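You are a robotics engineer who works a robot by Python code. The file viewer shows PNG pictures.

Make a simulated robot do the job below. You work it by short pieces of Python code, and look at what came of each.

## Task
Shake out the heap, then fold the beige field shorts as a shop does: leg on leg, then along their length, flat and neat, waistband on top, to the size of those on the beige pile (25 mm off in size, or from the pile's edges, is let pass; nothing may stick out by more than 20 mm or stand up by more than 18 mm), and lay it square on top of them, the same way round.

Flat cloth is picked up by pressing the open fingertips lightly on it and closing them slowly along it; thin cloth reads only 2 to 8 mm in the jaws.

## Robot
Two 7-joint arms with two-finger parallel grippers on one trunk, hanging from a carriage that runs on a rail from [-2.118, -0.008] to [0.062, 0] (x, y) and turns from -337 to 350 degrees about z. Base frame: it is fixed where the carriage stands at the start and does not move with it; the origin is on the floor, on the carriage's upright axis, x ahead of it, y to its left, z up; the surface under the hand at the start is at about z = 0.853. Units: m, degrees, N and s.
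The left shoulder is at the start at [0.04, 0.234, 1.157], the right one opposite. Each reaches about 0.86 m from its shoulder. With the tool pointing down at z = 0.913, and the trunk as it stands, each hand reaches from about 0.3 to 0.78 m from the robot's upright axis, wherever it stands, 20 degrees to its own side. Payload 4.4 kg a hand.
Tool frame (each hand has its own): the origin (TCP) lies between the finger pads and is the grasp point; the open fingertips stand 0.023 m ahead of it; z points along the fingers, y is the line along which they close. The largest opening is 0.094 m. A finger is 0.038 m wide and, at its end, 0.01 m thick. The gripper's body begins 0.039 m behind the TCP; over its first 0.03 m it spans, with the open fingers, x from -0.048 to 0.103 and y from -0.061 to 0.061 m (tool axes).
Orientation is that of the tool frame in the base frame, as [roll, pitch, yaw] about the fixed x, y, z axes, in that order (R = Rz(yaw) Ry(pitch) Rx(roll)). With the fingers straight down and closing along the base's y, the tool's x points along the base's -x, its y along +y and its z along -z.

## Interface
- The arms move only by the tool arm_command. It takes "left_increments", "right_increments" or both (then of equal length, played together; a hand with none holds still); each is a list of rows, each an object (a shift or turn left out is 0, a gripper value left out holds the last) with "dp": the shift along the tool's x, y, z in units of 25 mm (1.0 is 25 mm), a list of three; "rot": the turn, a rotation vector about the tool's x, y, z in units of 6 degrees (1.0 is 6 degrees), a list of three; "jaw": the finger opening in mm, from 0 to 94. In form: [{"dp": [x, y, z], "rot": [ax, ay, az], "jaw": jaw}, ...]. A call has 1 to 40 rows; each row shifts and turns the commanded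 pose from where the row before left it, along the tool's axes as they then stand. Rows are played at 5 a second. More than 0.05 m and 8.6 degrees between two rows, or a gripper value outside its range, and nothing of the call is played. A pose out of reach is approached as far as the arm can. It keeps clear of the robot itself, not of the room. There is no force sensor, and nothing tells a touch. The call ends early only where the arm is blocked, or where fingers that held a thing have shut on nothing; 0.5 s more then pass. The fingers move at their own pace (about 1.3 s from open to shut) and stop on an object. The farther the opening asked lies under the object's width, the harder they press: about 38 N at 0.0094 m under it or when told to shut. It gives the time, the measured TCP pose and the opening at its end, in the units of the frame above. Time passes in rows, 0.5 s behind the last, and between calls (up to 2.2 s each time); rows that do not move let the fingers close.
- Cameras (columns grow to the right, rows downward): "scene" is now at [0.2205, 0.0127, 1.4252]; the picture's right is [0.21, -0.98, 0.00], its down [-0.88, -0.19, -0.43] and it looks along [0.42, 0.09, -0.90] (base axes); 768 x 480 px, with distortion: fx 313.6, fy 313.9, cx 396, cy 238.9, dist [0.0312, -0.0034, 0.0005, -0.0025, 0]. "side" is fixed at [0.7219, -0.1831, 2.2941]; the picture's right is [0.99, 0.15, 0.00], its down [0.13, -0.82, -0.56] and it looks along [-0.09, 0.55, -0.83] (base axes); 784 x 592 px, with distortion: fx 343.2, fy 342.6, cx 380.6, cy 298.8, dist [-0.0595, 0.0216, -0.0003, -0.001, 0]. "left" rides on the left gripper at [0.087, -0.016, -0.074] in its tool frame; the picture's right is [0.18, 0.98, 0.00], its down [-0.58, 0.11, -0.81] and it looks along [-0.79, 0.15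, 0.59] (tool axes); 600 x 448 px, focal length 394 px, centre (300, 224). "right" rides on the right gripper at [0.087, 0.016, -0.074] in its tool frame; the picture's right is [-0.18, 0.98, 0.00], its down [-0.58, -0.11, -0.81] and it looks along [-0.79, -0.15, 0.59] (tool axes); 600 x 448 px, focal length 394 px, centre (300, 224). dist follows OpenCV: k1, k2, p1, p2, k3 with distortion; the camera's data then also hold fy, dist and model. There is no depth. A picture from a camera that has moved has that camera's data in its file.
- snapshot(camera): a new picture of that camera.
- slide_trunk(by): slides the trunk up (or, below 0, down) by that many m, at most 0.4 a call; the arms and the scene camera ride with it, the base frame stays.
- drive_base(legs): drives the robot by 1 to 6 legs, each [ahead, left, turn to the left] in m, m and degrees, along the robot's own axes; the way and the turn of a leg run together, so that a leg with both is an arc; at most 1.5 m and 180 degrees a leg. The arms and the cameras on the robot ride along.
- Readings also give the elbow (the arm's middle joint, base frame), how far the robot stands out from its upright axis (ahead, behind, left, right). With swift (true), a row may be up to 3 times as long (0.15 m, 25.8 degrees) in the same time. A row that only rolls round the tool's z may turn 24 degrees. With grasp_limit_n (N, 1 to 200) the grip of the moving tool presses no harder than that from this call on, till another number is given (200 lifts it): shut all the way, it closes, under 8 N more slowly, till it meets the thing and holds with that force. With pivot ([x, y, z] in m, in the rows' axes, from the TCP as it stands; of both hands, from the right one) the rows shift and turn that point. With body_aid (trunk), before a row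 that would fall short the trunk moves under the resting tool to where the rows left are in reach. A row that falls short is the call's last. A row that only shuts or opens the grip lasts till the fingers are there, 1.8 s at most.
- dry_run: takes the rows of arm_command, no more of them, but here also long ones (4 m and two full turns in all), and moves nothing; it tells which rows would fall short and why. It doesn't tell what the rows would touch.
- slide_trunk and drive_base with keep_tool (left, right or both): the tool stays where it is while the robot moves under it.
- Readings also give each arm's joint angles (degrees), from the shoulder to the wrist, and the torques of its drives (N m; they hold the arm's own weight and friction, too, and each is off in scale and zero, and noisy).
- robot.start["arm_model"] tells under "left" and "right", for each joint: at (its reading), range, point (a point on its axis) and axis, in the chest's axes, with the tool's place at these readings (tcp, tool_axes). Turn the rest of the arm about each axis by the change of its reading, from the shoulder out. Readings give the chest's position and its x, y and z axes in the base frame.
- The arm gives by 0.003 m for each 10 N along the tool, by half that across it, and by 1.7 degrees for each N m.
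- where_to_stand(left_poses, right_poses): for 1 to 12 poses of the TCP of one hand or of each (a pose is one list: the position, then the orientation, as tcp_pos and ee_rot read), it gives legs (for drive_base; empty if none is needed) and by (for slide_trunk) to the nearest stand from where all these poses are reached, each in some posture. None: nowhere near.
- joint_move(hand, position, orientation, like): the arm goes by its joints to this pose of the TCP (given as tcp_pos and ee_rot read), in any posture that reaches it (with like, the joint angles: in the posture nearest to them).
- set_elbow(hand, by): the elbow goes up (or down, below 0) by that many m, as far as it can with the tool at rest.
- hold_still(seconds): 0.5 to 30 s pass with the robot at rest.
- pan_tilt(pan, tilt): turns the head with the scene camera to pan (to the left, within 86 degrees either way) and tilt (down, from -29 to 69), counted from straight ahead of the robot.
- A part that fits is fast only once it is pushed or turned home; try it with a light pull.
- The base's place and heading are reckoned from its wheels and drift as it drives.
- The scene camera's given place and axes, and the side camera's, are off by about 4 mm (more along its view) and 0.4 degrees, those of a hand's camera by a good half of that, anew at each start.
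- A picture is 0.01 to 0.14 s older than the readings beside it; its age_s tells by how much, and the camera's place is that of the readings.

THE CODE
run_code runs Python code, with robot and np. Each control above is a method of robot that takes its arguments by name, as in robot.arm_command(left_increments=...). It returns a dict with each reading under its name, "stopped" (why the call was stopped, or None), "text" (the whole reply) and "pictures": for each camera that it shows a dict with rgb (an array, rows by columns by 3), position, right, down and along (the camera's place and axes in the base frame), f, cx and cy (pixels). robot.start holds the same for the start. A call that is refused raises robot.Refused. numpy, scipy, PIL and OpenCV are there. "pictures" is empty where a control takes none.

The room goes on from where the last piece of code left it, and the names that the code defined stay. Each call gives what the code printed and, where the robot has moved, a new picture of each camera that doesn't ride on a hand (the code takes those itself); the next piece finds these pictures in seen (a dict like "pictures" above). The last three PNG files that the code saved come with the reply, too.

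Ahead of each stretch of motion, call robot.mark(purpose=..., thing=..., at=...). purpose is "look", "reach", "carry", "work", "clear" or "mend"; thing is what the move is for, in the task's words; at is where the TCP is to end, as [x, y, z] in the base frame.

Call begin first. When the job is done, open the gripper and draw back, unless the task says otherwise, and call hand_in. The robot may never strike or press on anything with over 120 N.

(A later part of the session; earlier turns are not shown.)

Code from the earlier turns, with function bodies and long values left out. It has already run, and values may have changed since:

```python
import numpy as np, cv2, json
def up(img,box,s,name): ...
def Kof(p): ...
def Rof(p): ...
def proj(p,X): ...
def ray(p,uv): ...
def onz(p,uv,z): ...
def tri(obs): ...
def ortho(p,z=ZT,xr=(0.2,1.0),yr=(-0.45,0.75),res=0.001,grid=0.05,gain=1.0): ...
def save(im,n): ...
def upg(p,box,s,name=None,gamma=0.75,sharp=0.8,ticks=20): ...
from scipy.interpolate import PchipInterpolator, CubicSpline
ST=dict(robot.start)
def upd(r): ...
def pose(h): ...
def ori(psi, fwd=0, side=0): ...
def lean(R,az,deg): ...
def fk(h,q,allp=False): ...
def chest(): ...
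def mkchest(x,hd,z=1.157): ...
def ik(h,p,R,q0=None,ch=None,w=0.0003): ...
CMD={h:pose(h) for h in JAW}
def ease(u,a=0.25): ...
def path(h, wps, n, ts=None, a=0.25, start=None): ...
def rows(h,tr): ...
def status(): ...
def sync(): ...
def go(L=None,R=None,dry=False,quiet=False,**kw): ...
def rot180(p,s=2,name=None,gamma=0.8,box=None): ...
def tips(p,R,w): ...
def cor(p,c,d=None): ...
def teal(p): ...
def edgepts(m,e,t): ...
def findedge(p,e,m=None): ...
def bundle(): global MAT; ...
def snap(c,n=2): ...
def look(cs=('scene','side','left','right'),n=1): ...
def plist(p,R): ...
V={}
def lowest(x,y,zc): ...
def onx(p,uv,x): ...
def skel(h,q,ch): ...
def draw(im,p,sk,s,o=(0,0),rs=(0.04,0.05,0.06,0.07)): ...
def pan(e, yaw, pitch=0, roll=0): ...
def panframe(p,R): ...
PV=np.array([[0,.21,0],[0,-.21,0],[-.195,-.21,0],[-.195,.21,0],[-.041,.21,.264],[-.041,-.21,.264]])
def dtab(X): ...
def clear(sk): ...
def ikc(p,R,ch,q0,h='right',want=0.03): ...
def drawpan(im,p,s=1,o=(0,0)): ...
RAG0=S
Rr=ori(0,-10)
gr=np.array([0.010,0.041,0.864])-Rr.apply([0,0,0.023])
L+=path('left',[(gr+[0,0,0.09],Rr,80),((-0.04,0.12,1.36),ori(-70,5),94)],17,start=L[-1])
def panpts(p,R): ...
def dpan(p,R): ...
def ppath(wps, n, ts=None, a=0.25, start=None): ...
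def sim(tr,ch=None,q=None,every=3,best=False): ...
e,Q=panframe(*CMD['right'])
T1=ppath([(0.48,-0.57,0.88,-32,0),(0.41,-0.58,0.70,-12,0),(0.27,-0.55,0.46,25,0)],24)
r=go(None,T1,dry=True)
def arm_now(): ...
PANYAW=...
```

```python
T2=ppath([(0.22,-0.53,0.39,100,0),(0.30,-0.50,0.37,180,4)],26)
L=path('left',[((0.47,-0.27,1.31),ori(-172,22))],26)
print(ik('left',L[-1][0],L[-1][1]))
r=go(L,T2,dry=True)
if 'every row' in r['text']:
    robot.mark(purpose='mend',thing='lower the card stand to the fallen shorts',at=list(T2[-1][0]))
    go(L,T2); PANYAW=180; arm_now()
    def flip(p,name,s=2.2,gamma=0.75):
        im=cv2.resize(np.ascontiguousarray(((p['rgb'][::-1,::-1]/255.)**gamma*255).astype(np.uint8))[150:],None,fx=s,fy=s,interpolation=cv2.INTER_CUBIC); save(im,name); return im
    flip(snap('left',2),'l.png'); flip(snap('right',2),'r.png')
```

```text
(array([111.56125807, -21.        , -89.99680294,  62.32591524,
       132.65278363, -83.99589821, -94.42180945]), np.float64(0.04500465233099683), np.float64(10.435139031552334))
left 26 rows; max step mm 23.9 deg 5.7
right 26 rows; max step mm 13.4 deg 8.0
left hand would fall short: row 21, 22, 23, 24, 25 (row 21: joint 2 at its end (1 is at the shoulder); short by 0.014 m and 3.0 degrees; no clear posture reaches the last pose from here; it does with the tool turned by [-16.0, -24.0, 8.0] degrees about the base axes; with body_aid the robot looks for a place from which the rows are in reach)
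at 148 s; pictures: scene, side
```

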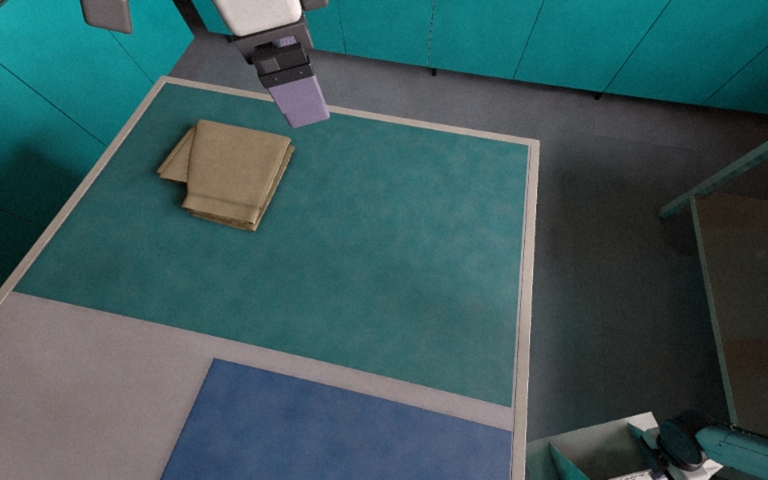

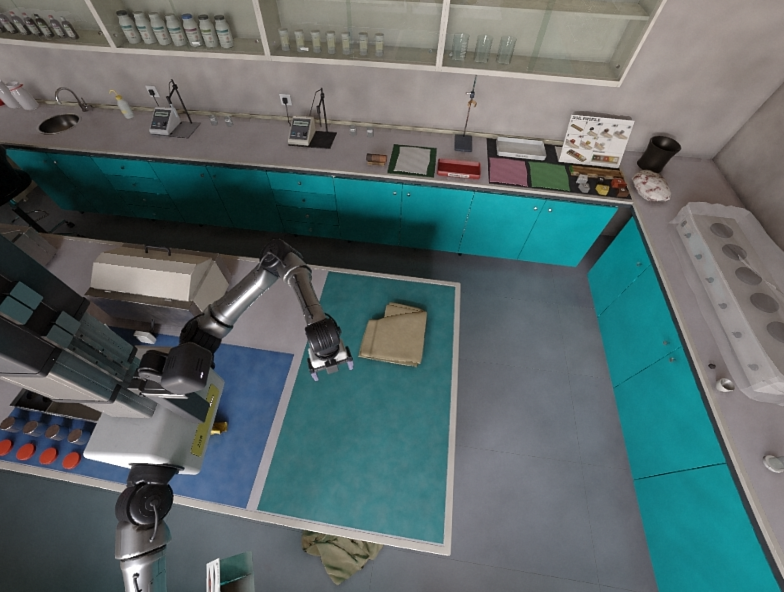

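```python
def flip(p,name,s=2.2,gamma=0.75):
    im=cv2.resize(np.ascontiguousarray(((p['rgb'][::-1,::-1]/255.)**gamma*255).astype(np.uint8))[150:],None,fx=s,fy=s,interpolation=cv2.INTER_CUBIC); save(im,name); return im
L=path('left',[((0.45,-0.235,1.31),ori(-172,18,28))],26)
print(ik('left',L[-1][0],L[-1][1]))
r=go(L,T2,dry=True)
if 'every row' in r['text']:
    robot.mark(purpose='mend',thing='lower the card stand to the fallen shorts',at=list(T2[-1][0]))
    go(L,T2); PANYAW=180; arm_now()
    flip(snap('left',2),'l.png'); flip(snap('right',2),'r.png')
```

```text
(array([104.15621514, -14.538316  , -82.16044651,  74.97412934,
       120.57417261, -69.96856302, -94.89248727]), np.float64(1.1064850719027943e-06), np.float64(0.0))
left 26 rows; max step mm 22.3 deg 6.0
right 26 rows; max step mm 13.4 deg 8.0
every row is in reach
left [ 0.4506 -0.2351  1.3097] err [ 0.6 -0.1 -0.3] mm 0.3 deg; grip 0.093 q [100.3, -15.1, -78.0, 74.9, 115.3, -73.4, -93.1] tq [20.73, 4.26, 7.8, -0.11, 0.27, 0.47, 0.07] elbow [0.428, 0.157, 1.377]
right [ 0.3269 -0.4984  0.6295] err [1.2 0.7 0.4] mm 0.2 deg; grip 0.0027 q [25.0, 55.8, -121.3, 67.6, -57.1, -39.8, -100.5] tq [6.48, 11.97, 1.81, 0.4, -0.09, -0.43, -0.19] elbow [0.251, -0.508, 1.09]
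t 153.0 chest [0.0588, 0.0002, 1.3073] [0.0608, 0.0018, 7.3] stopped None
arm clear 198 mm; stand clear 0.044 low 0.3704; edge [ 0.3008 -0.4992  0.3704] [179.8   3.9   0. ] trunk gap 304 mm
at 153 s; pictures: scene, side, l.png, r.png
```

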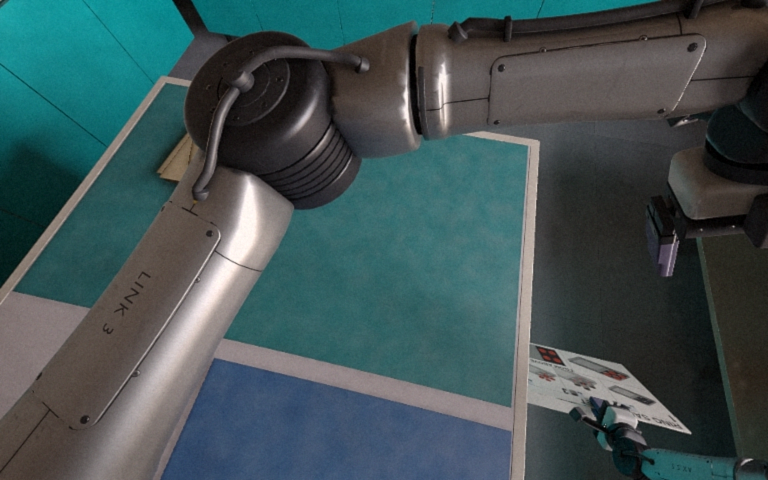

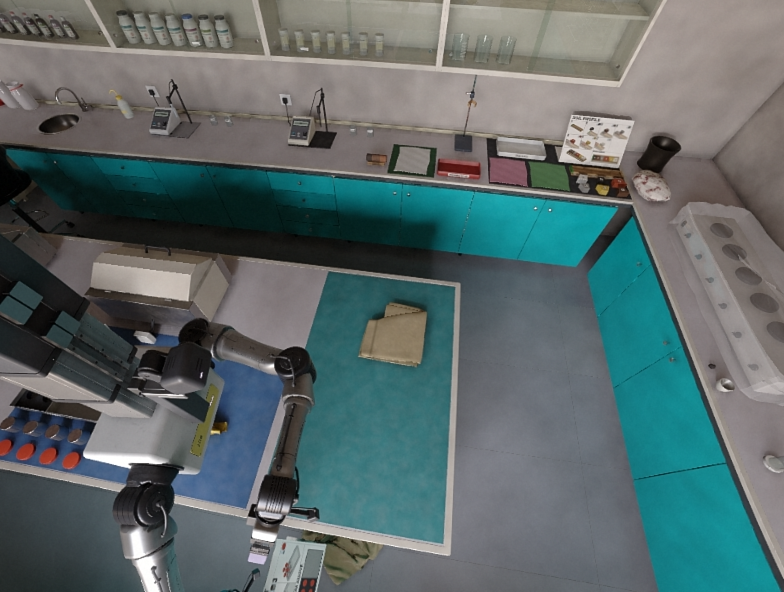

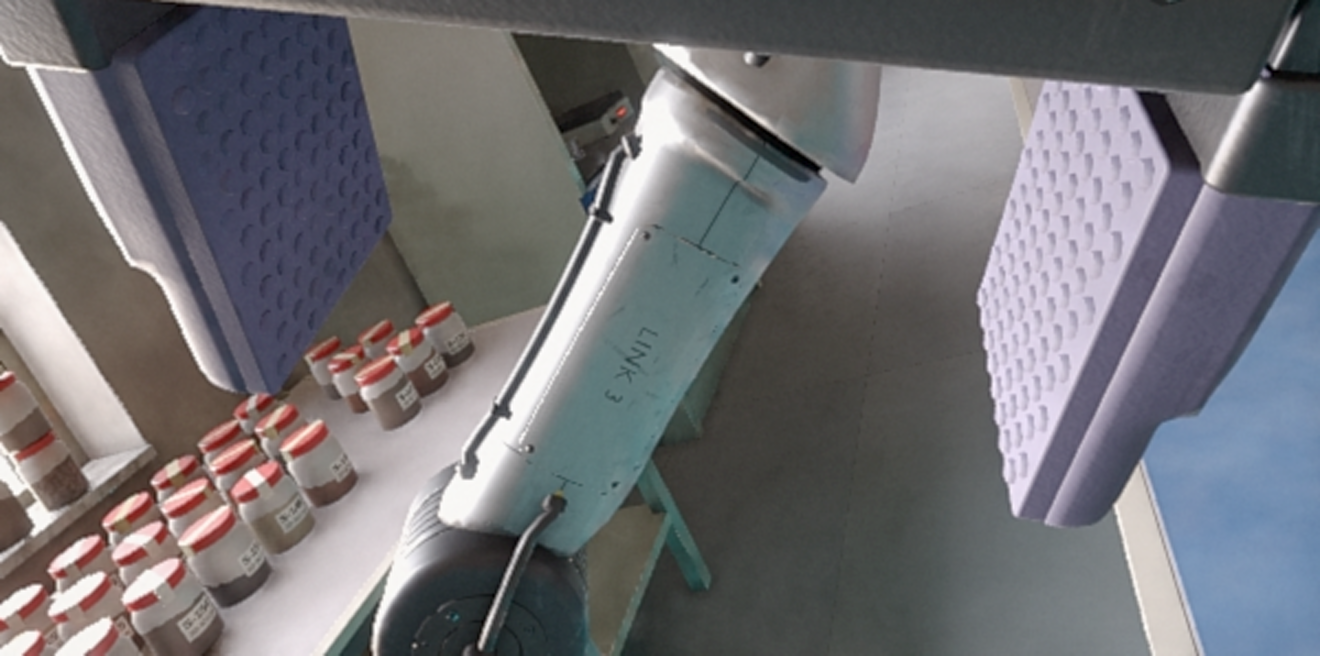

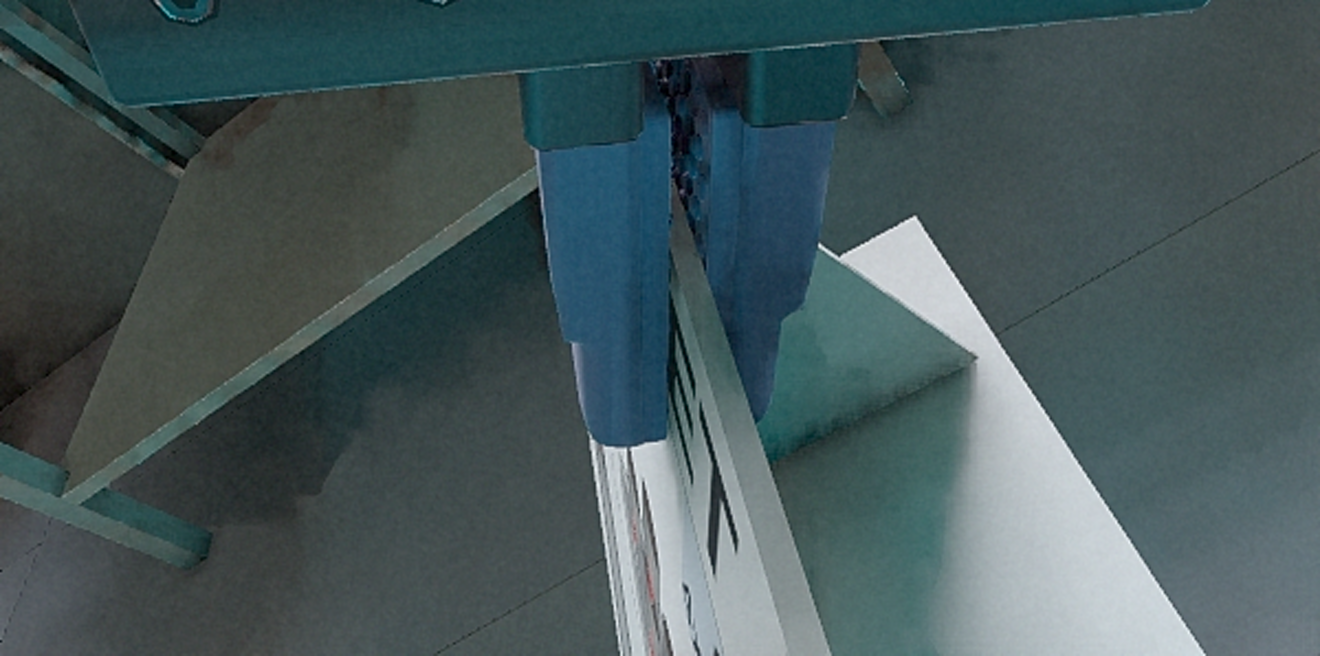

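```python
save(ortho(V['h2'],z=0.02,xr=(0.2,0.85),yr=(-0.6,-0.1),res=0.0007,gain=1.4),'a.png')
def ony(p,uv,y):
    v=ray(p,uv); return p['position']+v*((y-p['position'][1])/v[:,1])[:,None]
for y in(-0.146,-0.15,-0.16): print('trunk lower edge',np.round(ony(V['h1'],[(262.6,219),(230,203),(199,187.8)],y),3).tolist())
ch=(np.array([0.0588,0.0002,1.025]),chest()[1])
q=ST['right_joint angles']
for pitch in(0,8,16):
  for ye in(-0.45,-0.49):
    for xe in(0.36,0.40,0.44,0.48):
        p,R=pan([xe,ye,0.02],180,pitch); o=ik('right',p,R,q,ch); oc=ikc(p,R,ch,q)
        print(pitch,ye,xe,np.round(o[0]).astype(int),'err %.0f clear %.0f | best err %.0f clear %.0f'%(o[1]*1000,clear(skel('right',o[0],ch))*1000,oc[1]*1000,oc[3]*1000))
```

```text
trunk lower edge [[-0.082, -0.146, 1.151], [0.015, -0.146, 1.155], [0.09, -0.146, 1.157]]
trunk lower edge [[-0.076, -0.15, 1.154], [0.02, -0.15, 1.158], [0.094, -0.15, 1.16]]
trunk lower edge [[-0.062, -0.16, 1.161], [0.031, -0.16, 1.165], [0.104, -0.16, 1.168]]
0 -0.45 0.36 [  20   40 -105   42  -66  -20  -96] err 0 clear 38 | best err 0 clear 38
0 -0.45 0.4 [  25   36 -115   34  -71  -19  -80] err 0 clear 33 | best err 0 clear 33
0 -0.45 0.44 [  26   25 -137   11  -91  -18  -37] err 0 clear 4 | best err 0 clear 6
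0 -0.45 0.48 [  27   25 -115   10 -122  -13  -26] err 16 clear 2 | best err 16 clear 2
0 -0.49 0.36 [  23   37 -122   32  -76  -24  -70] err 0 clear 35 | best err 0 clear 35
0 -0.49 0.4 [  24   29 -141   15  -82  -24  -42] err 0 clear 16 | best err 0 clear 18
0 -0.49 0.44 [  24   28 -117   10 -116  -18  -30] err 13 clear 12 | best err 13 clear 12
0 -0.49 0.48 [  27   28 -115   10 -126  -15  -23] err 28 clear 11 | best err 28 clear 11
8 -0.45 0.36 [  18   41 -112   45  -62  -36  -94] err 0 clear 38 | best err 0 clear 38
8 -0.45 0.4 [  17   39 -101   39  -72  -29  -92] err 0 clear 35 | best err 0 clear 35
8 -0.45 0.44 [  23   34 -114   31  -71  -27  -81] err 0 clear 28 | best err 0 clear 29
8 -0.45 0.48 [  23   25 -120   10  -89  -23  -53] err 2 clear 2 | best err 2 clear 2
8 -0.49 0.36 [  17   39 -116   36  -70  -36  -81] err 0 clear 36 | best err 0 clear 36
8 -0.49 0.4 [  20   36 -119   28  -75  -32  -72] err 0 clear 31 | best err 0 clear 31
8 -0.49 0.44 [  19   28 -121   10  -89  -28  -51] err 2 clear 11 | best err 2 clear 11
8 -0.49 0.48 [  23   28 -123   10  -91  -24  -48] err 14 clear 11 | best err 14 clear 11
16 -0.45 0.36 [  10   39 -104   41  -70  -46  -92] err 0 clear 33 | best err 0 clear 33
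16 -0.45 0.4 [  16   36 -114   37  -65  -45  -88] err 0 clear 30 | best err 0 clear 30
16 -0.45 0.44 [  17   34 -111   30  -70  -39  -83] err 0 clear 26 | best err 0 clear 26
16 -0.45 0.48 [  18   25 -124   11  -72  -35  -65] err 0 clear 1 | best err 0 clear 4
16 -0.49 0.36 [   8   37 -105   31  -77  -45  -80] err 0 clear 30 | best err 0 clear 30
16 -0.49 0.4 [  13   33 -117   24  -72  -43  -74] err 0 clear 25 | best err 0 clear 25
16 -0.49 0.44 [  14   28 -120   10  -77  -38  -62] err 3 clear 10 | best err 3 clear 10
16 -0.49 0.48 [  18   28 -118   10  -81  -34  -60] err 11 clear 9 | best err 11 clear 9
at 153 s; pictures: a.png
```

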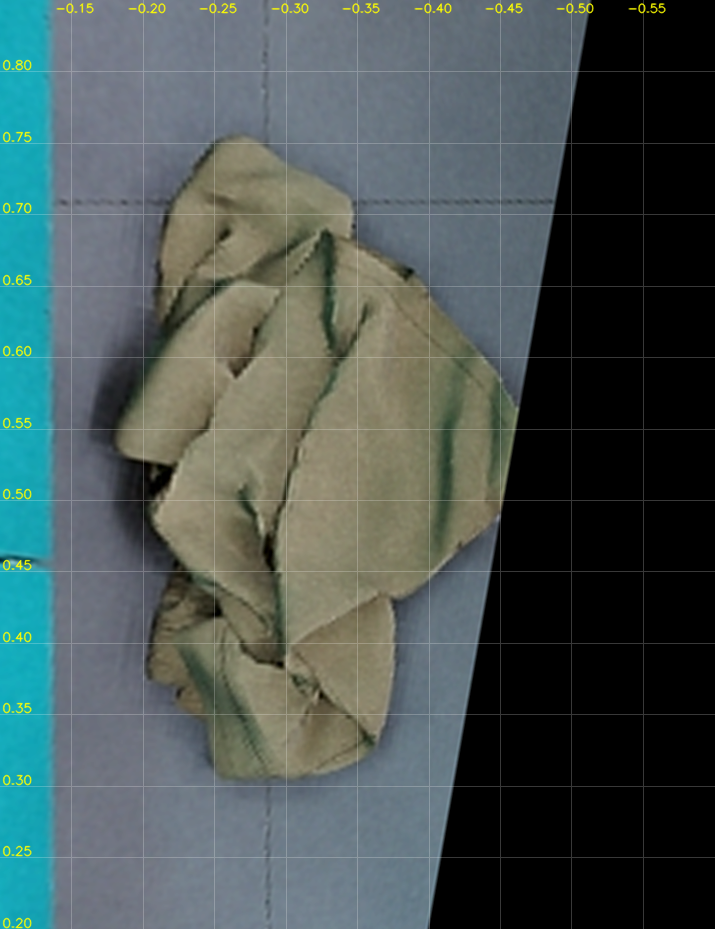

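```python
ZC=1.025
dz=ST['chest position'][2]-ZC
T3=ppath([(0.425,-0.452,0.022+dz,168,14)],9)
chl=(np.array([0.0588,0.0002,ZC]),chest()[1])
low=[(p-[0,0,dz],R,j) for p,R,j in T3]; sim(low[-1:],chl)
r=go(None,T3,dry=True)
if 'every row' in r['text']:
    robot.mark(purpose='mend',thing='lower the card stand to the fallen shorts',at=list(low[-1][0]))
    go(None,T3); PANYAW=168; arm_now()
    sk=skel('right',ST['right_joint angles'],chl); c=clear(sk); print('arm clearance when down',c)
    if c>0.018 and not ST['stopped']:
        r=upd(robot.slide_trunk(by=-0.23)); sync(); status(); arm_now()
        flip(snap('left',2),'l.png')
```

```text
0 [  20   36 -113   41  -48  -40  -96] err 0 0.0 arm clear 31 stand clear 0.027 low 0.022 elbow [ 0.25 -0.41  0.72]
right 9 rows; max step mm 17.5 deg 2.3
every row is in reach
left [ 0.4509 -0.2347  1.3098] err [ 0.9  0.3 -0.2] mm 0.3 deg; grip 0.093 q [100.3, -15.0, -78.0, 75.0, 115.3, -73.4, -93.0] tq [20.14, 4.5, 8.08, -0.21, 0.34, 0.35, 0.1] elbow [0.428, 0.158, 1.377]
right [ 0.4066 -0.4462  0.5644] err [0.7 0.8 0.5] mm 0.4 deg; grip 0.0027 q [20.3, 36.4, -113.0, 41.0, -47.7, -40.1, -95.6] tq [8.22, 9.84, 2.57, -0.92, -0.18, -0.68, -0.2] elbow [0.254, -0.412, 1.004]
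t 155.2 chest [0.0588, 0.0004, 1.3073] [0.0608, 0.0018, 7.3] stopped None
arm clear 120 mm; stand clear 0.000 low 0.3036; edge [ 0.4251 -0.4497  0.3047] [167.8  13.8  -0.3] trunk gap 304 mm
arm clearance when down 0.03171912422736388
left [ 0.4504 -0.2345  1.0802] err [0. 0. 0.] mm 0.0 deg; grip 0.093 q [100.7, -15.0, -78.4, 75.0, 115.8, -73.1, -93.1] tq [20.3, 3.83, 7.79, 0.08, 0.31, 0.4, 0.12] elbow [0.428, 0.158, 1.149]
right [ 0.4068 -0.4455  0.3342] err [0. 0. 0.] mm 0.0 deg; grip 0.0027 q [20.7, 36.2, -114.4, 41.0, -46.8, -40.6, -95.6] tq [8.06, 9.2, 2.58, -1.6, -0.04, -0.71, -0.17] elbow [0.255, -0.41, 0.774]
t 158.4 chest [0.0588, 0.0006, 1.0773] [0.0608, 0.0018, 7.3] stopped None
arm clear 60 mm; stand clear 0.000 low 0.0746; edge [ 0.4259 -0.4505  0.0746] [168.  14.  -0.] trunk gap 74 mm
at 158 s; pictures: scene, side, l.png
```

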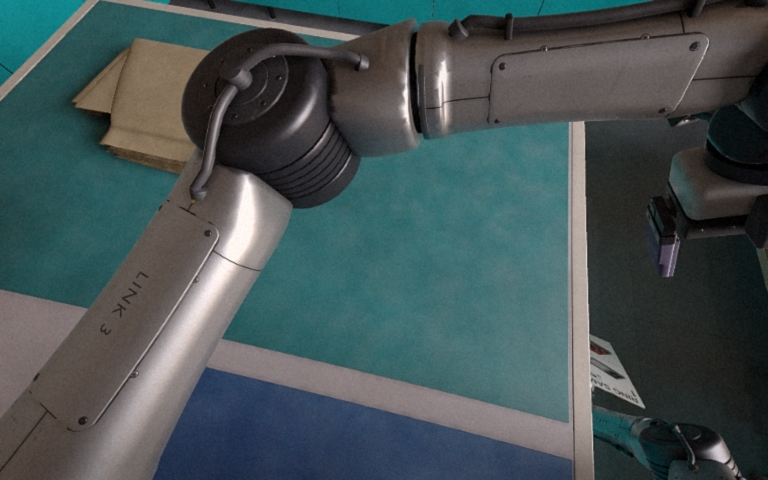

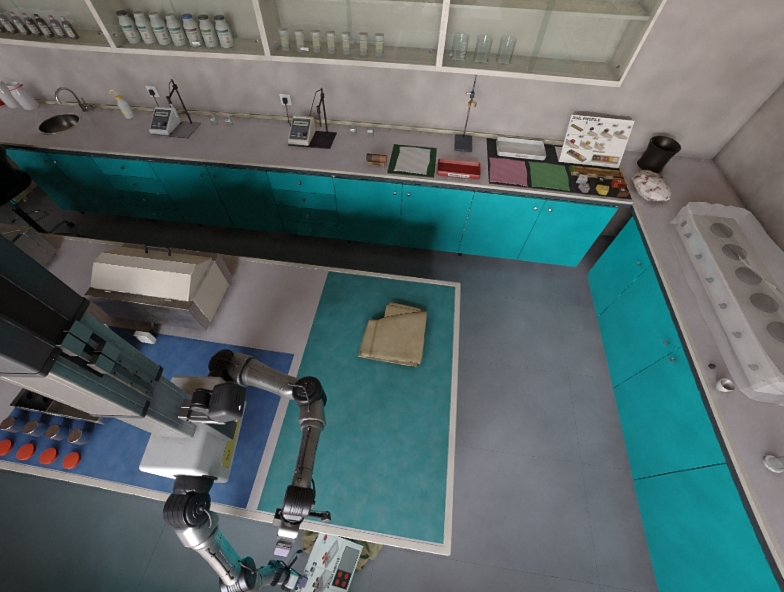

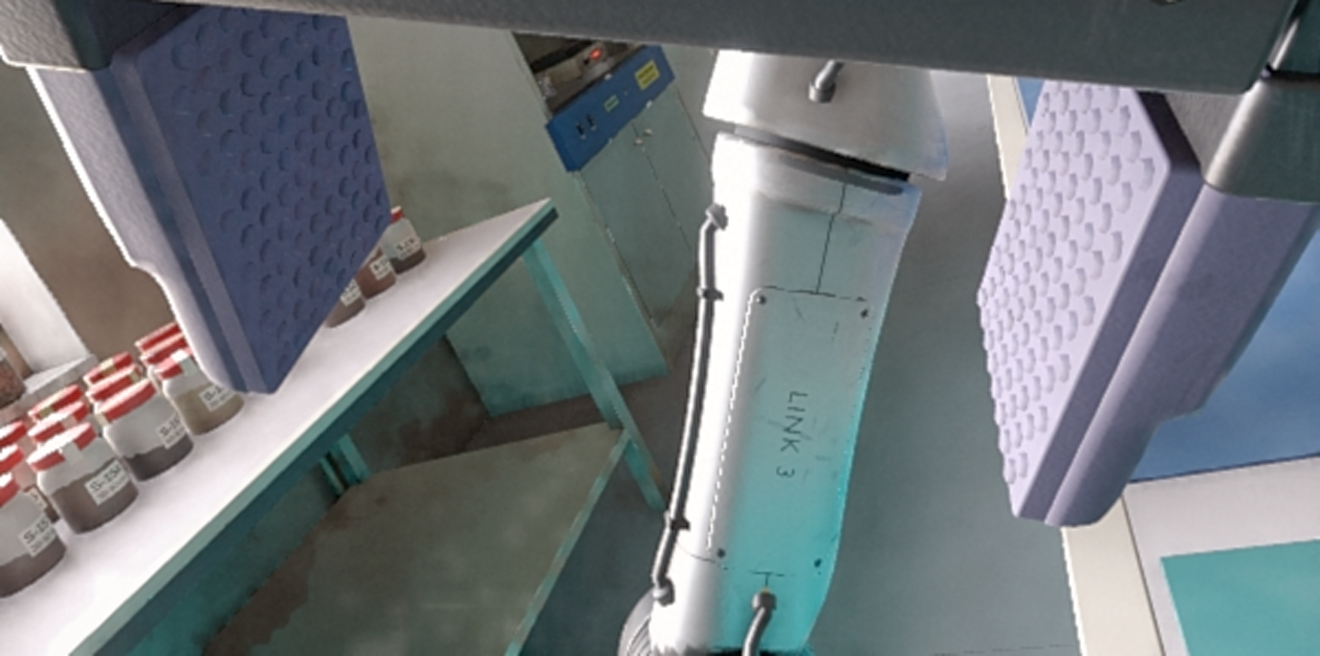

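```python
robot.mark(purpose='mend',thing='rake the fallen shorts within reach of the scoop',at=[0.3,-0.48,0.27])
r=upd(robot.slide_trunk(by=-0.051)); sync(); status(); arm_now()
T4=ppath([(0.418,-0.452,0.009,168,14),(0.30,-0.485,0.007,172,13)],12,ts=[0.3,1])
sim(T4)
r=go(None,T4,dry=True)
def floorview(name='s.png',xr=(-0.3,0.85),yr=(-0.7,-0.15),z=0.02):
    p=snap('side',4); a=ortho(p,z=z,xr=xr,yr=yr,res=0.001,gain=1.3,grid=0.1)
    save(np.ascontiguousarray(np.rot90(a,-1)),name); return p
F0=floorview('s0.png')
if 'every row' in r['text'] and not ST['stopped']:
    go(None,T4); PANYAW=172; arm_now(); F1=floorview()
    flip(snap('right',2),'r.png')
```

```text
left [ 0.4509 -0.2348  1.0293] err [0. 0. 0.] mm 0.0 deg; grip 0.093 q [100.7, -14.9, -78.2, 75.0, 115.7, -73.2, -93.1] tq [20.13, 3.43, 7.79, -0.16, 0.32, 0.41, 0.15] elbow [0.428, 0.158, 1.097]
right [ 0.4074 -0.4464  0.2841] err [0. 0. 0.] mm 0.0 deg; grip 0.0027 q [20.9, 36.5, -114.5, 41.5, -47.0, -40.8, -95.1] tq [7.55, 8.77, 2.29, -1.45, -0.1, -0.61, -0.33] elbow [0.256, -0.412, 0.724]
t 159.7 chest [0.059, 0.0001, 1.0255] [0.0608, 0.0018, 7.3] stopped None
arm clear 33 mm; stand clear 0.026 low 0.0230; edge [ 0.4269 -0.4496  0.0245] [167.9  14.   -0.4] trunk gap 23 mm
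0 [  21   36 -115   41  -47  -41  -95] err 0 0.0 arm clear 32 stand clear 0.026 low 0.022 elbow [ 0.26 -0.41  0.72]
3 [  18   32 -115   33  -50  -39  -90] err 0 0.0 arm clear 23 stand clear 0.026 low 0.009 elbow [ 0.24 -0.39  0.71]
6 [  16   34 -116   35  -51  -42  -88] err 0 0.0 arm clear 27 stand clear 0.036 low 0.008 elbow [ 0.23 -0.4   0.71]
9 [  11   36 -117   36  -55  -48  -85] err 0 0.0 arm clear 29 stand clear 0.054 low 0.007 elbow [ 0.2  -0.41  0.71]
11 [   9   36 -118   36  -56  -49  -84] err 0 0.0 arm clear 29 stand clear 0.059 low 0.007 elbow [ 0.19 -0.42  0.71]
right 12 rows; max step mm 23.8 deg 0.9
every row is in reach
left [ 0.4517 -0.2354  1.0296] err [ 0.8 -0.6  0.3] mm 0.0 deg; grip 0.093 q [100.7, -14.9, -78.2, 75.0, 115.7, -73.2, -93.1] tq [21.11, 4.01, 7.78, -0.31, 0.41, 0.4, 0.07] elbow [0.428, 0.158, 1.097]
right [ 0.2868 -0.4846  0.2686] err [ 1.7 -2.6  1.6] mm 2.5 deg; grip 0.0028 q [8.2, 35.1, -116.0, 34.0, -57.1, -50.4, -82.2] tq [1.88, 7.39, 0.08, 1.39, -0.99, 0.64, -0.89] elbow [0.187, -0.413, 0.704]
t 162.8 chest [0.0599, -0.0007, 1.0254] [0.0608, 0.0018, 7.3] stopped None
arm clear 29 mm; stand clear 0.062 low 0.0071; edge [ 0.311  -0.4867  0.0093] [170.5  15.   -0.6] trunk gap 22 mm
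at 164 s; pictures: scene, side, s0.png, s.png, r.png
```

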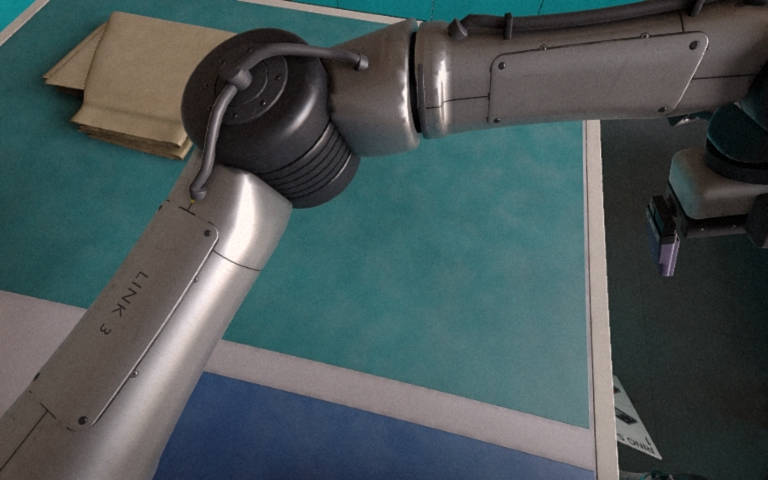

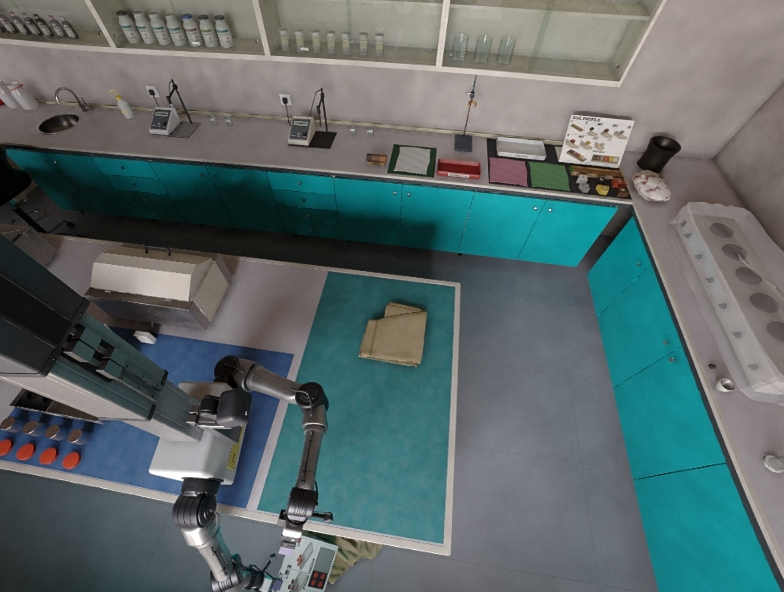

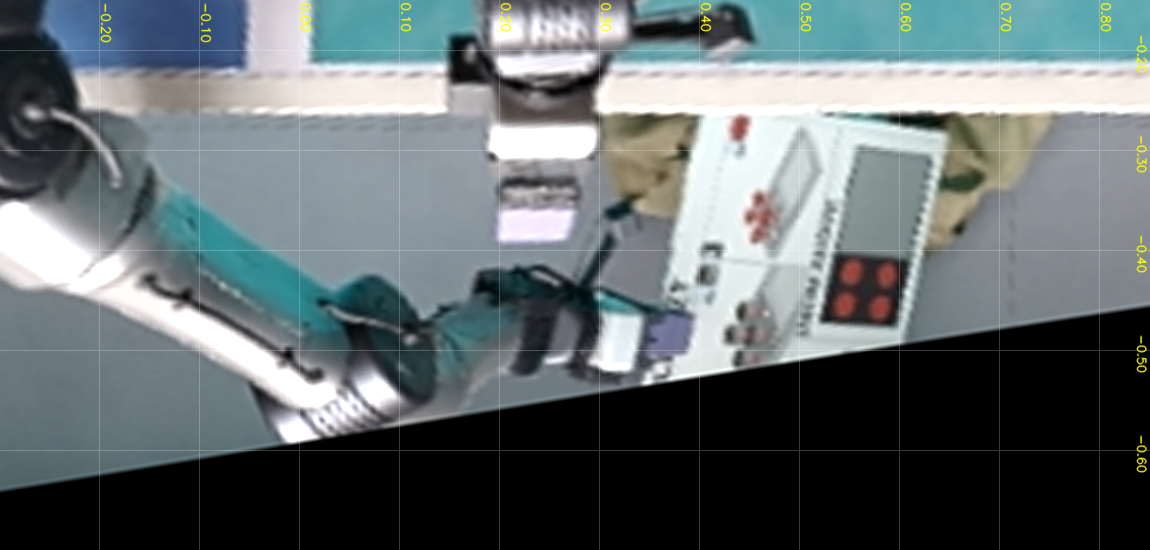

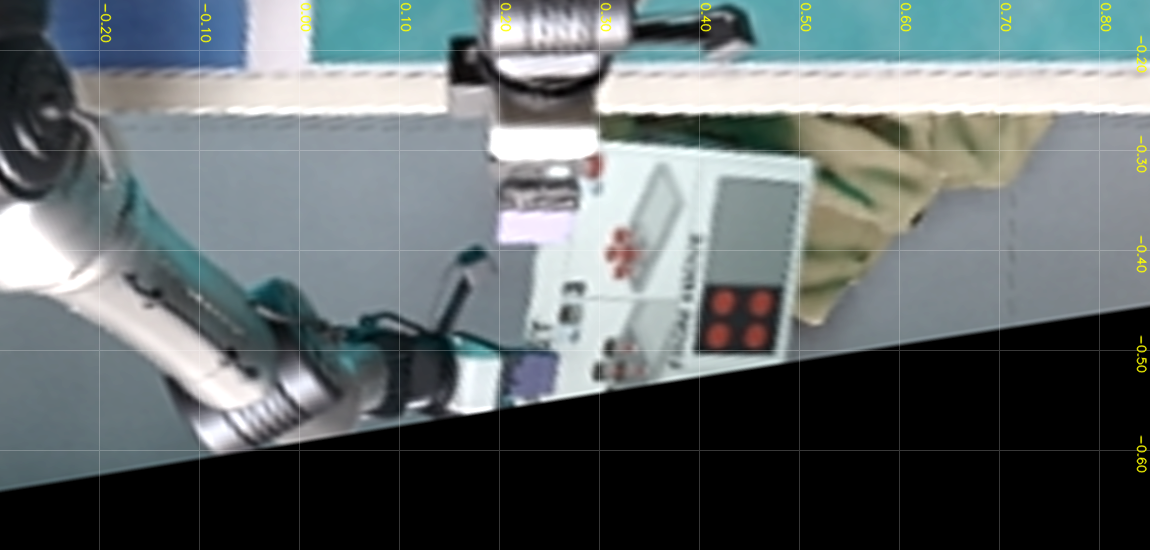

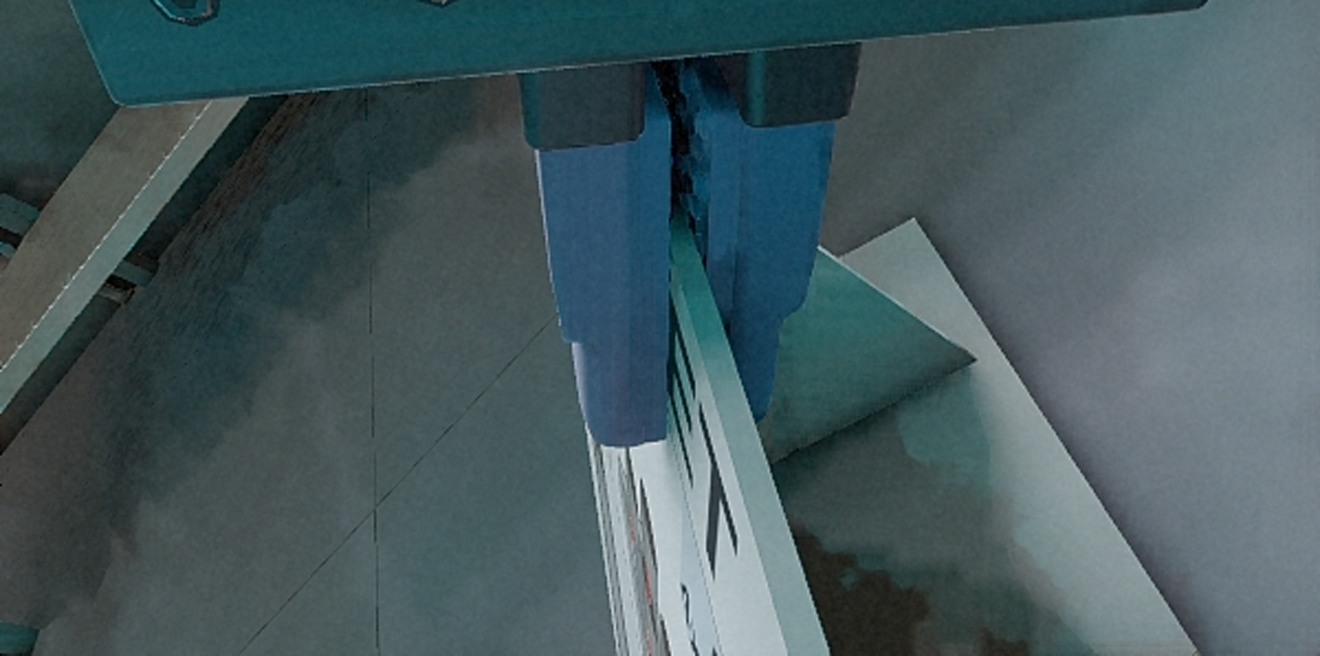

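```python
CAMT={'left':dict(pos=[0.087,-0.016,-0.074],right=[0.18,0.98,0],down=[-0.58,0.11,-0.81],along=[-0.79,0.15,0.59]),'right':dict(pos=[0.087,0.016,-0.074],right=[-0.18,0.98,0],down=[-0.58,-0.11,-0.81],along=[-0.79,-0.15,0.59])}
def hcam(h,p,R):
    c=CAMT[h]; return dict(position=np.array(p)+R.apply(c['pos']),right=R.apply(c['right']),down=R.apply(c['down']),along=R.apply(c['along']),f=394.2,cx=300.,cy=224.)
MASK=np.zeros((448,600),np.uint8); cv2.fillPoly(MASK,[np.array([(0,0),(599,0),(599,170),(520,120),(475,115),(420,195),(440,285),(130,255),(155,160),(135,55),(90,60),(0,170)])],1)
FP=np.array([(x,y,0.03) for x in np.arange(-0.05,0.66,0.05) for y in np.arange(-0.55,-0.2,0.05)])
def cover(p,R):
    c=hcam('left',p,R); uv=np.round(proj(c,FP)).astype(int); ok=(uv[:,0]>=0)&(uv[:,0]<600)&(uv[:,1]>=0)&(uv[:,1]<448)
    return MASK[uv[ok,1],uv[ok,0]].sum()/len(FP),c['position']
res=[]
for psi in(-270,-255,-240,-225,-210):
  for fwd in(-55,-45,-35,-25):
    for side in(-10,0,10,20):
      for p in([0.50,-0.30,0.97],[0.46,-0.33,0.97]):
        R=ori(psi,fwd,side); cv,cp=cover(p,R)
        if cp[1]<-0.27: res.append((cv,psi,fwd,side,p,np.round(cp,3)))
res.sort(key=lambda t:-t[0])
for t in res[:14]:
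    o=ik('left',t[4],ori(*t[1:4])); print(t,np.round(o[0]),round(o[1]*1000),round(o[2],1))
```

```text
(np.float64(0.9714285714285714), -270, -55, 0, [0.46, -0.33, 0.97], array([ 0.476, -0.319,  1.084])) [  99.  -19.  -92.   81.   90.  -31. -170.] 5 3.4
(np.float64(0.9714285714285714), -270, -45, 0, [0.46, -0.33, 0.97], array([ 0.476, -0.339,  1.084])) [  99.  -21.  -89.   79.   90.  -43. -170.] 9 5.1
(np.float64(0.9714285714285714), -210, -35, 0, [0.5, -0.3, 0.97], array([ 0.533, -0.301,  1.081])) [ 104.  -21.  -90.   81.   70.  -67. -110.] 29 6.1
(np.float64(0.9619047619047619), -270, -35, 0, [0.46, -0.33, 0.97], array([ 0.476, -0.359,  1.081])) [ 101.  -21.  -89.   79.   93.  -51. -170.] 22 7.1
(np.float64(0.9619047619047619), -255, -45, 0, [0.46, -0.33, 0.97], array([ 0.478, -0.335,  1.084])) [ 101.  -21.  -90.   80.   82.  -45. -154.] 8 1.4
(np.float64(0.9619047619047619), -255, -35, 0, [0.46, -0.33, 0.97], array([ 0.483, -0.354,  1.081])) [ 103.  -21.  -90.   79.   90.  -51. -158.] 23 4.1
(np.float64(0.9619047619047619), -240, -45, 10, [0.5, -0.3, 0.97], array([ 0.535, -0.29 ,  1.079])) [ 101.  -19.  -91.   79.   81.  -45. -138.] 0 0.0
(np.float64(0.9619047619047619), -210, -35, 0, [0.46, -0.33, 0.97], array([ 0.493, -0.331,  1.081])) [ 105.  -21.  -90.   86.   70.  -64. -104.] 49 10.2
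(np.float64(0.9619047619047619), -210, -35, 10, [0.5, -0.3, 0.97], array([ 0.542, -0.284,  1.076])) [ 103.  -21.  -90.   80.   73.  -62. -107.] 17 3.4
(np.float64(0.9523809523809523), -255, -45, 10, [0.5, -0.3, 0.97], array([ 0.537, -0.3  ,  1.079])) [  94.  -18.  -85.   74.   93.  -49. -166.] 0 0.0
(np.float64(0.9523809523809523), -240, -45, 0, [0.46, -0.33, 0.97], array([ 0.478, -0.33 ,  1.084])) [ 101.  -21.  -90.   85.   68.  -51. -130.] 17 2.9
(np.float64(0.9523809523809523), -225, -35, 0, [0.46, -0.33, 0.97], array([ 0.492, -0.339,  1.081])) [ 105.  -21.  -90.   85.   73.  -59. -119.] 38 7.4
(np.float64(0.9523809523809523), -225, -35, 10, [0.5, -0.3, 0.97], array([ 0.545, -0.296,  1.076])) [ 103.  -21.  -90.   76.   82.  -57. -126.] 8 1.5
(np.float64(0.9428571428571428), -270, -45, 0, [0.5, -0.3, 0.97], array([ 0.516, -0.309,  1.084])) [  99.  -17.  -91.   80.   90.  -42. -170.] 13 8.4
at 164 s; pictures: none, as the robot has not moved
```

```python
sync()
L=path('left',[((0.51,-0.30,0.985),ori(-246,-48,6))],16)
print(ik('left',L[-1][0],L[-1][1]),cover(L[-1][0],L[-1][1]))
r=go(L,dry=True)
def fl(name='l.png',xr=(-0.3,0.85),yr=(-0.75,-0.1),z=0.02,n=3,res=0.0008):
    p=snap('left',n); q=dict(p); q['rgb']=(255*(p['rgb']/255.)**0.7).astype(np.uint8)
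    xs=np.arange(xr[0],xr[1],res); ys=np.arange(yr[1],yr[0],-res); X,Y=np.meshgrid(xs,ys)
    uv=proj(p,np.c_[X.ravel(),Y.ravel(),np.full(X.size,z)]).astype(np.float32)
    im=cv2.remap(q['rgb'],uv[:,0].reshape(X.shape),uv[:,1].reshape(X.shape),cv2.INTER_CUBIC)
    for x in np.arange(np.ceil(xr[0]*10)/10,xr[1],0.1):
        c=int((x-xr[0])/res); cv2.line(im,(c,0),(c,14),(255,255,0),1); cv2.putText(im,'%.1f'%x,(c+3,14),0,0.5,(255,255,0),1,cv2.LINE_AA)
        for y in np.arange(np.ceil(yr[0]*10)/10,yr[1],0.1): cv2.drawMarker(im,(c,int((yr[1]-y)/res)),(255,255,0),0,6)
    for y in np.arange(np.ceil(yr[0]*10)/10,yr[1],0.1): cv2.putText(im,'%.1f'%y,(2,int((yr[1]-y)/res)),0,0.5,(255,255,0),1,cv2.LINE_AA)
    e,Q=panframe(*pose('right')); W=Q.apply(PV[:4])+e; W=onz(p,proj(p,W),z)
    cv2.polylines(im,[np.c_[(W[:,0]-xr[0])/res,(yr[1]-W[:,1])/res].astype(np.int32)],True,(255,0,0),1,cv2.LINE_AA)
    save(im,name); return p
if 'every row' in r['text']:
    robot.mark(purpose='mend',thing='watch the fallen shorts and the scoop',at=list(L[-1][0]))
    go(L); arm_now(); F1=fl()
```

```text
(array([ 103.34853645,  -17.90209256,  -92.38168265,   77.06330052,
         86.26563907,  -40.74548968, -148.04282983]), np.float64(4.127241988683519e-07), np.float64(0.0)) (np.float64(0.9809523809523809), array([ 0.53674921, -0.29161701,  1.09687138]))
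left 16 rows; max step mm 8.1 deg 6.9
every row is in reach
left [ 0.5083 -0.2993  0.9851] err [-1.7  0.7  0.1] mm 0.3 deg; grip 0.093 q [98.4, -17.8, -87.3, 77.3, 80.8, -46.2, -149.0] tq [21.07, 3.67, 8.25, -0.25, -0.23, 0.51, 0.18] elbow [0.427, 0.14, 1.078]
right [ 0.2838 -0.4847  0.268 ] err [-3.  -0.1 -0.6] mm 1.5 deg; grip 0.0027 q [8.5, 35.3, -116.4, 34.5, -57.2, -49.5, -83.0] tq [3.09, 7.1, 0.97, 0.03, -0.62, 0.0, -0.57] elbow [0.188, -0.415, 0.706]
t 168.0 chest [0.0591, -0.0006, 1.0261] [0.0608, 0.0018, 7.3] stopped None
arm clear 29 mm; stand clear 0.062 low 0.0079; edge [ 0.3023 -0.4879  0.0083] [ 1.715e+02  1.380e+01 -1.000e-01] trunk gap 23 mm
at 168 s; pictures: scene, side, l.png
```

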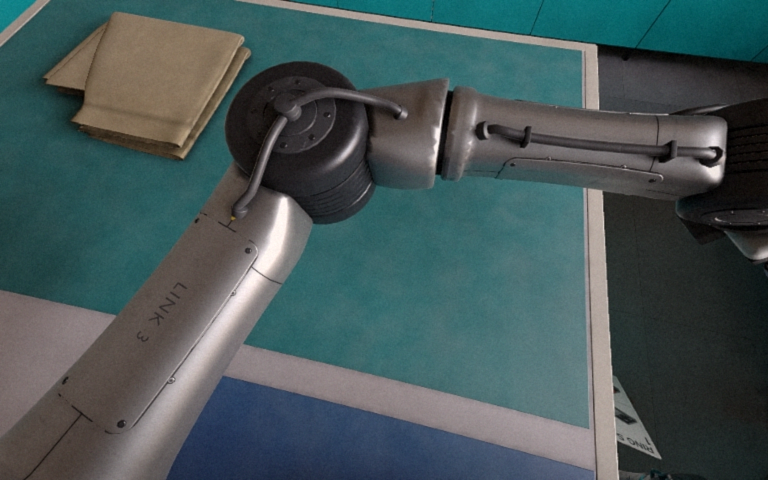

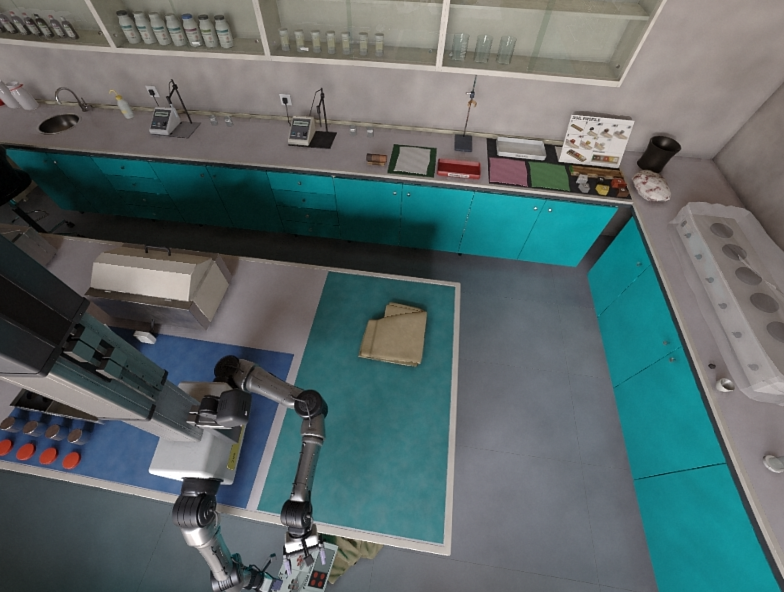

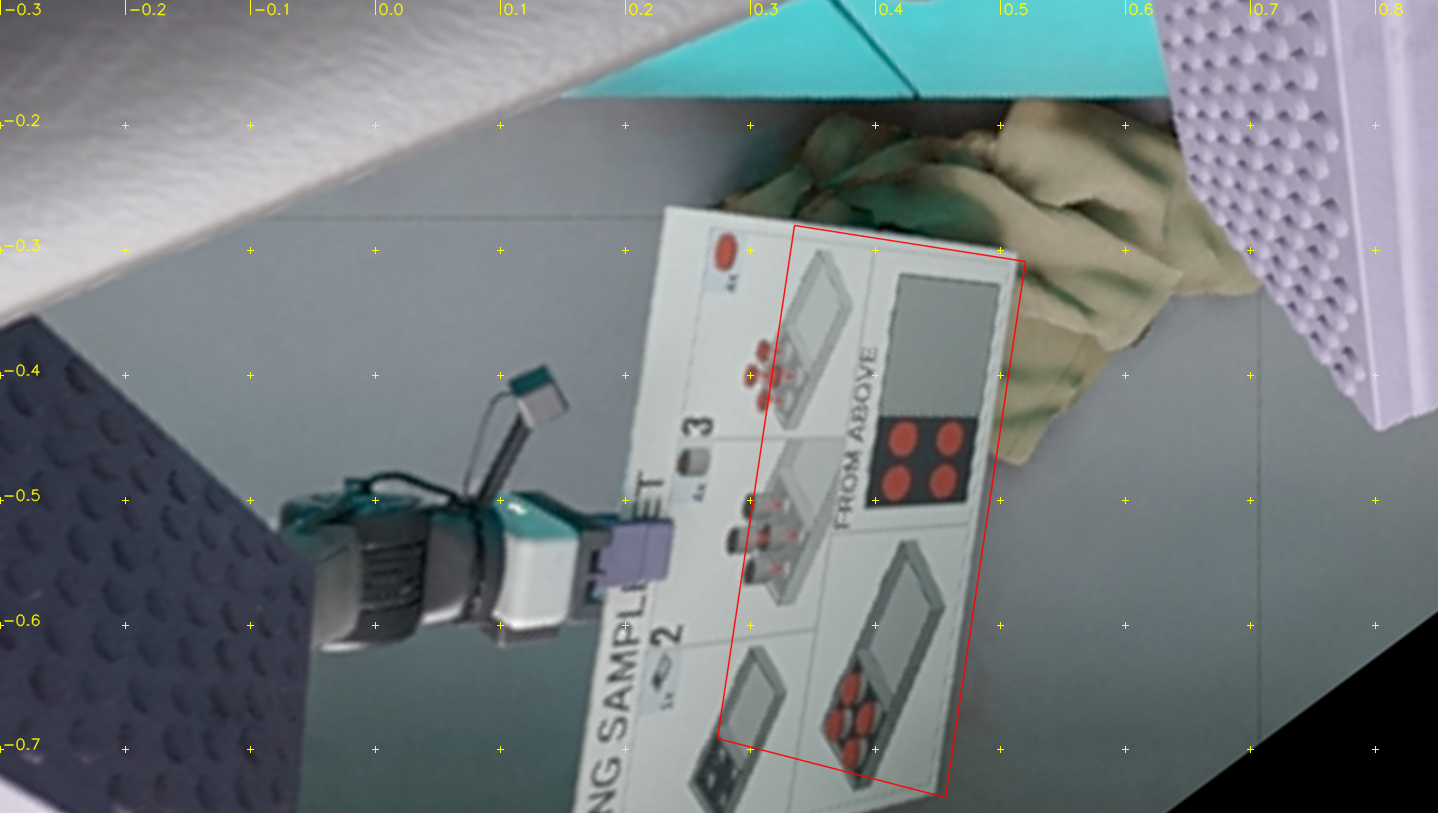

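```python
sync(); PANYAW=172
T=ppath([(0.29,-0.488,0.004,172,14),(0.235,-0.492,0.003,172,14)],9,ts=[0.3,1])
sim(T,every=4)
r=go(None,T,dry=True)
if 'every row' in r['text']:
    robot.mark(purpose='mend',thing='rake the fallen shorts within reach of the scoop',at=list(T[-1][0]))
    go(None,T); arm_now(); F2=fl()
```

```text
0 [   8   35 -116   34  -57  -49  -83] err 0 0.0 arm clear 29 stand clear 0.062 low 0.007 elbow [ 0.19 -0.41  0.71]
4 [   5   33 -117   31  -58  -52  -81] err 0 0.0 arm clear 26 stand clear 0.062 low 0.003 elbow [ 0.17 -0.41  0.7 ]
8 [   1   33 -115   29  -60  -54  -80] err 0 0.0 arm clear 25 stand clear 0.066 low 0.003 elbow [ 0.15 -0.41  0.7 ]
right 9 rows; max step mm 13.1 deg 0.2
every row is in reach
left [ 0.5086 -0.2988  0.9851] err [0.3 0.5 0. ] mm 0.1 deg; grip 0.093 q [98.4, -17.8, -87.3, 77.3, 80.8, -46.2, -149.1] tq [20.6, 3.79, 8.36, -0.36, -0.1, 0.65, 0.24] elbow [0.427, 0.14, 1.078]
right [ 0.2163 -0.4867  0.2631] err [0.7 1.7 0.5] mm 0.5 deg; grip 0.0027 q [1.4, 32.8, -116.2, 29.8, -59.2, -54.4, -79.2] tq [1.22, 8.81, 0.46, 0.1, -0.39, -0.04, -0.62] elbow [0.147, -0.405, 0.696]
t 170.3 chest [0.0593, -0.0002, 1.0262] [0.0608, 0.0018, 7.3] stopped None
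arm clear 25 mm; stand clear 0.064 low 0.0016; edge [ 0.2355 -0.488   0.0034] [171.9  13.9  -0.5] trunk gap 23 mm
at 170 s; pictures: scene, side, l.png
```

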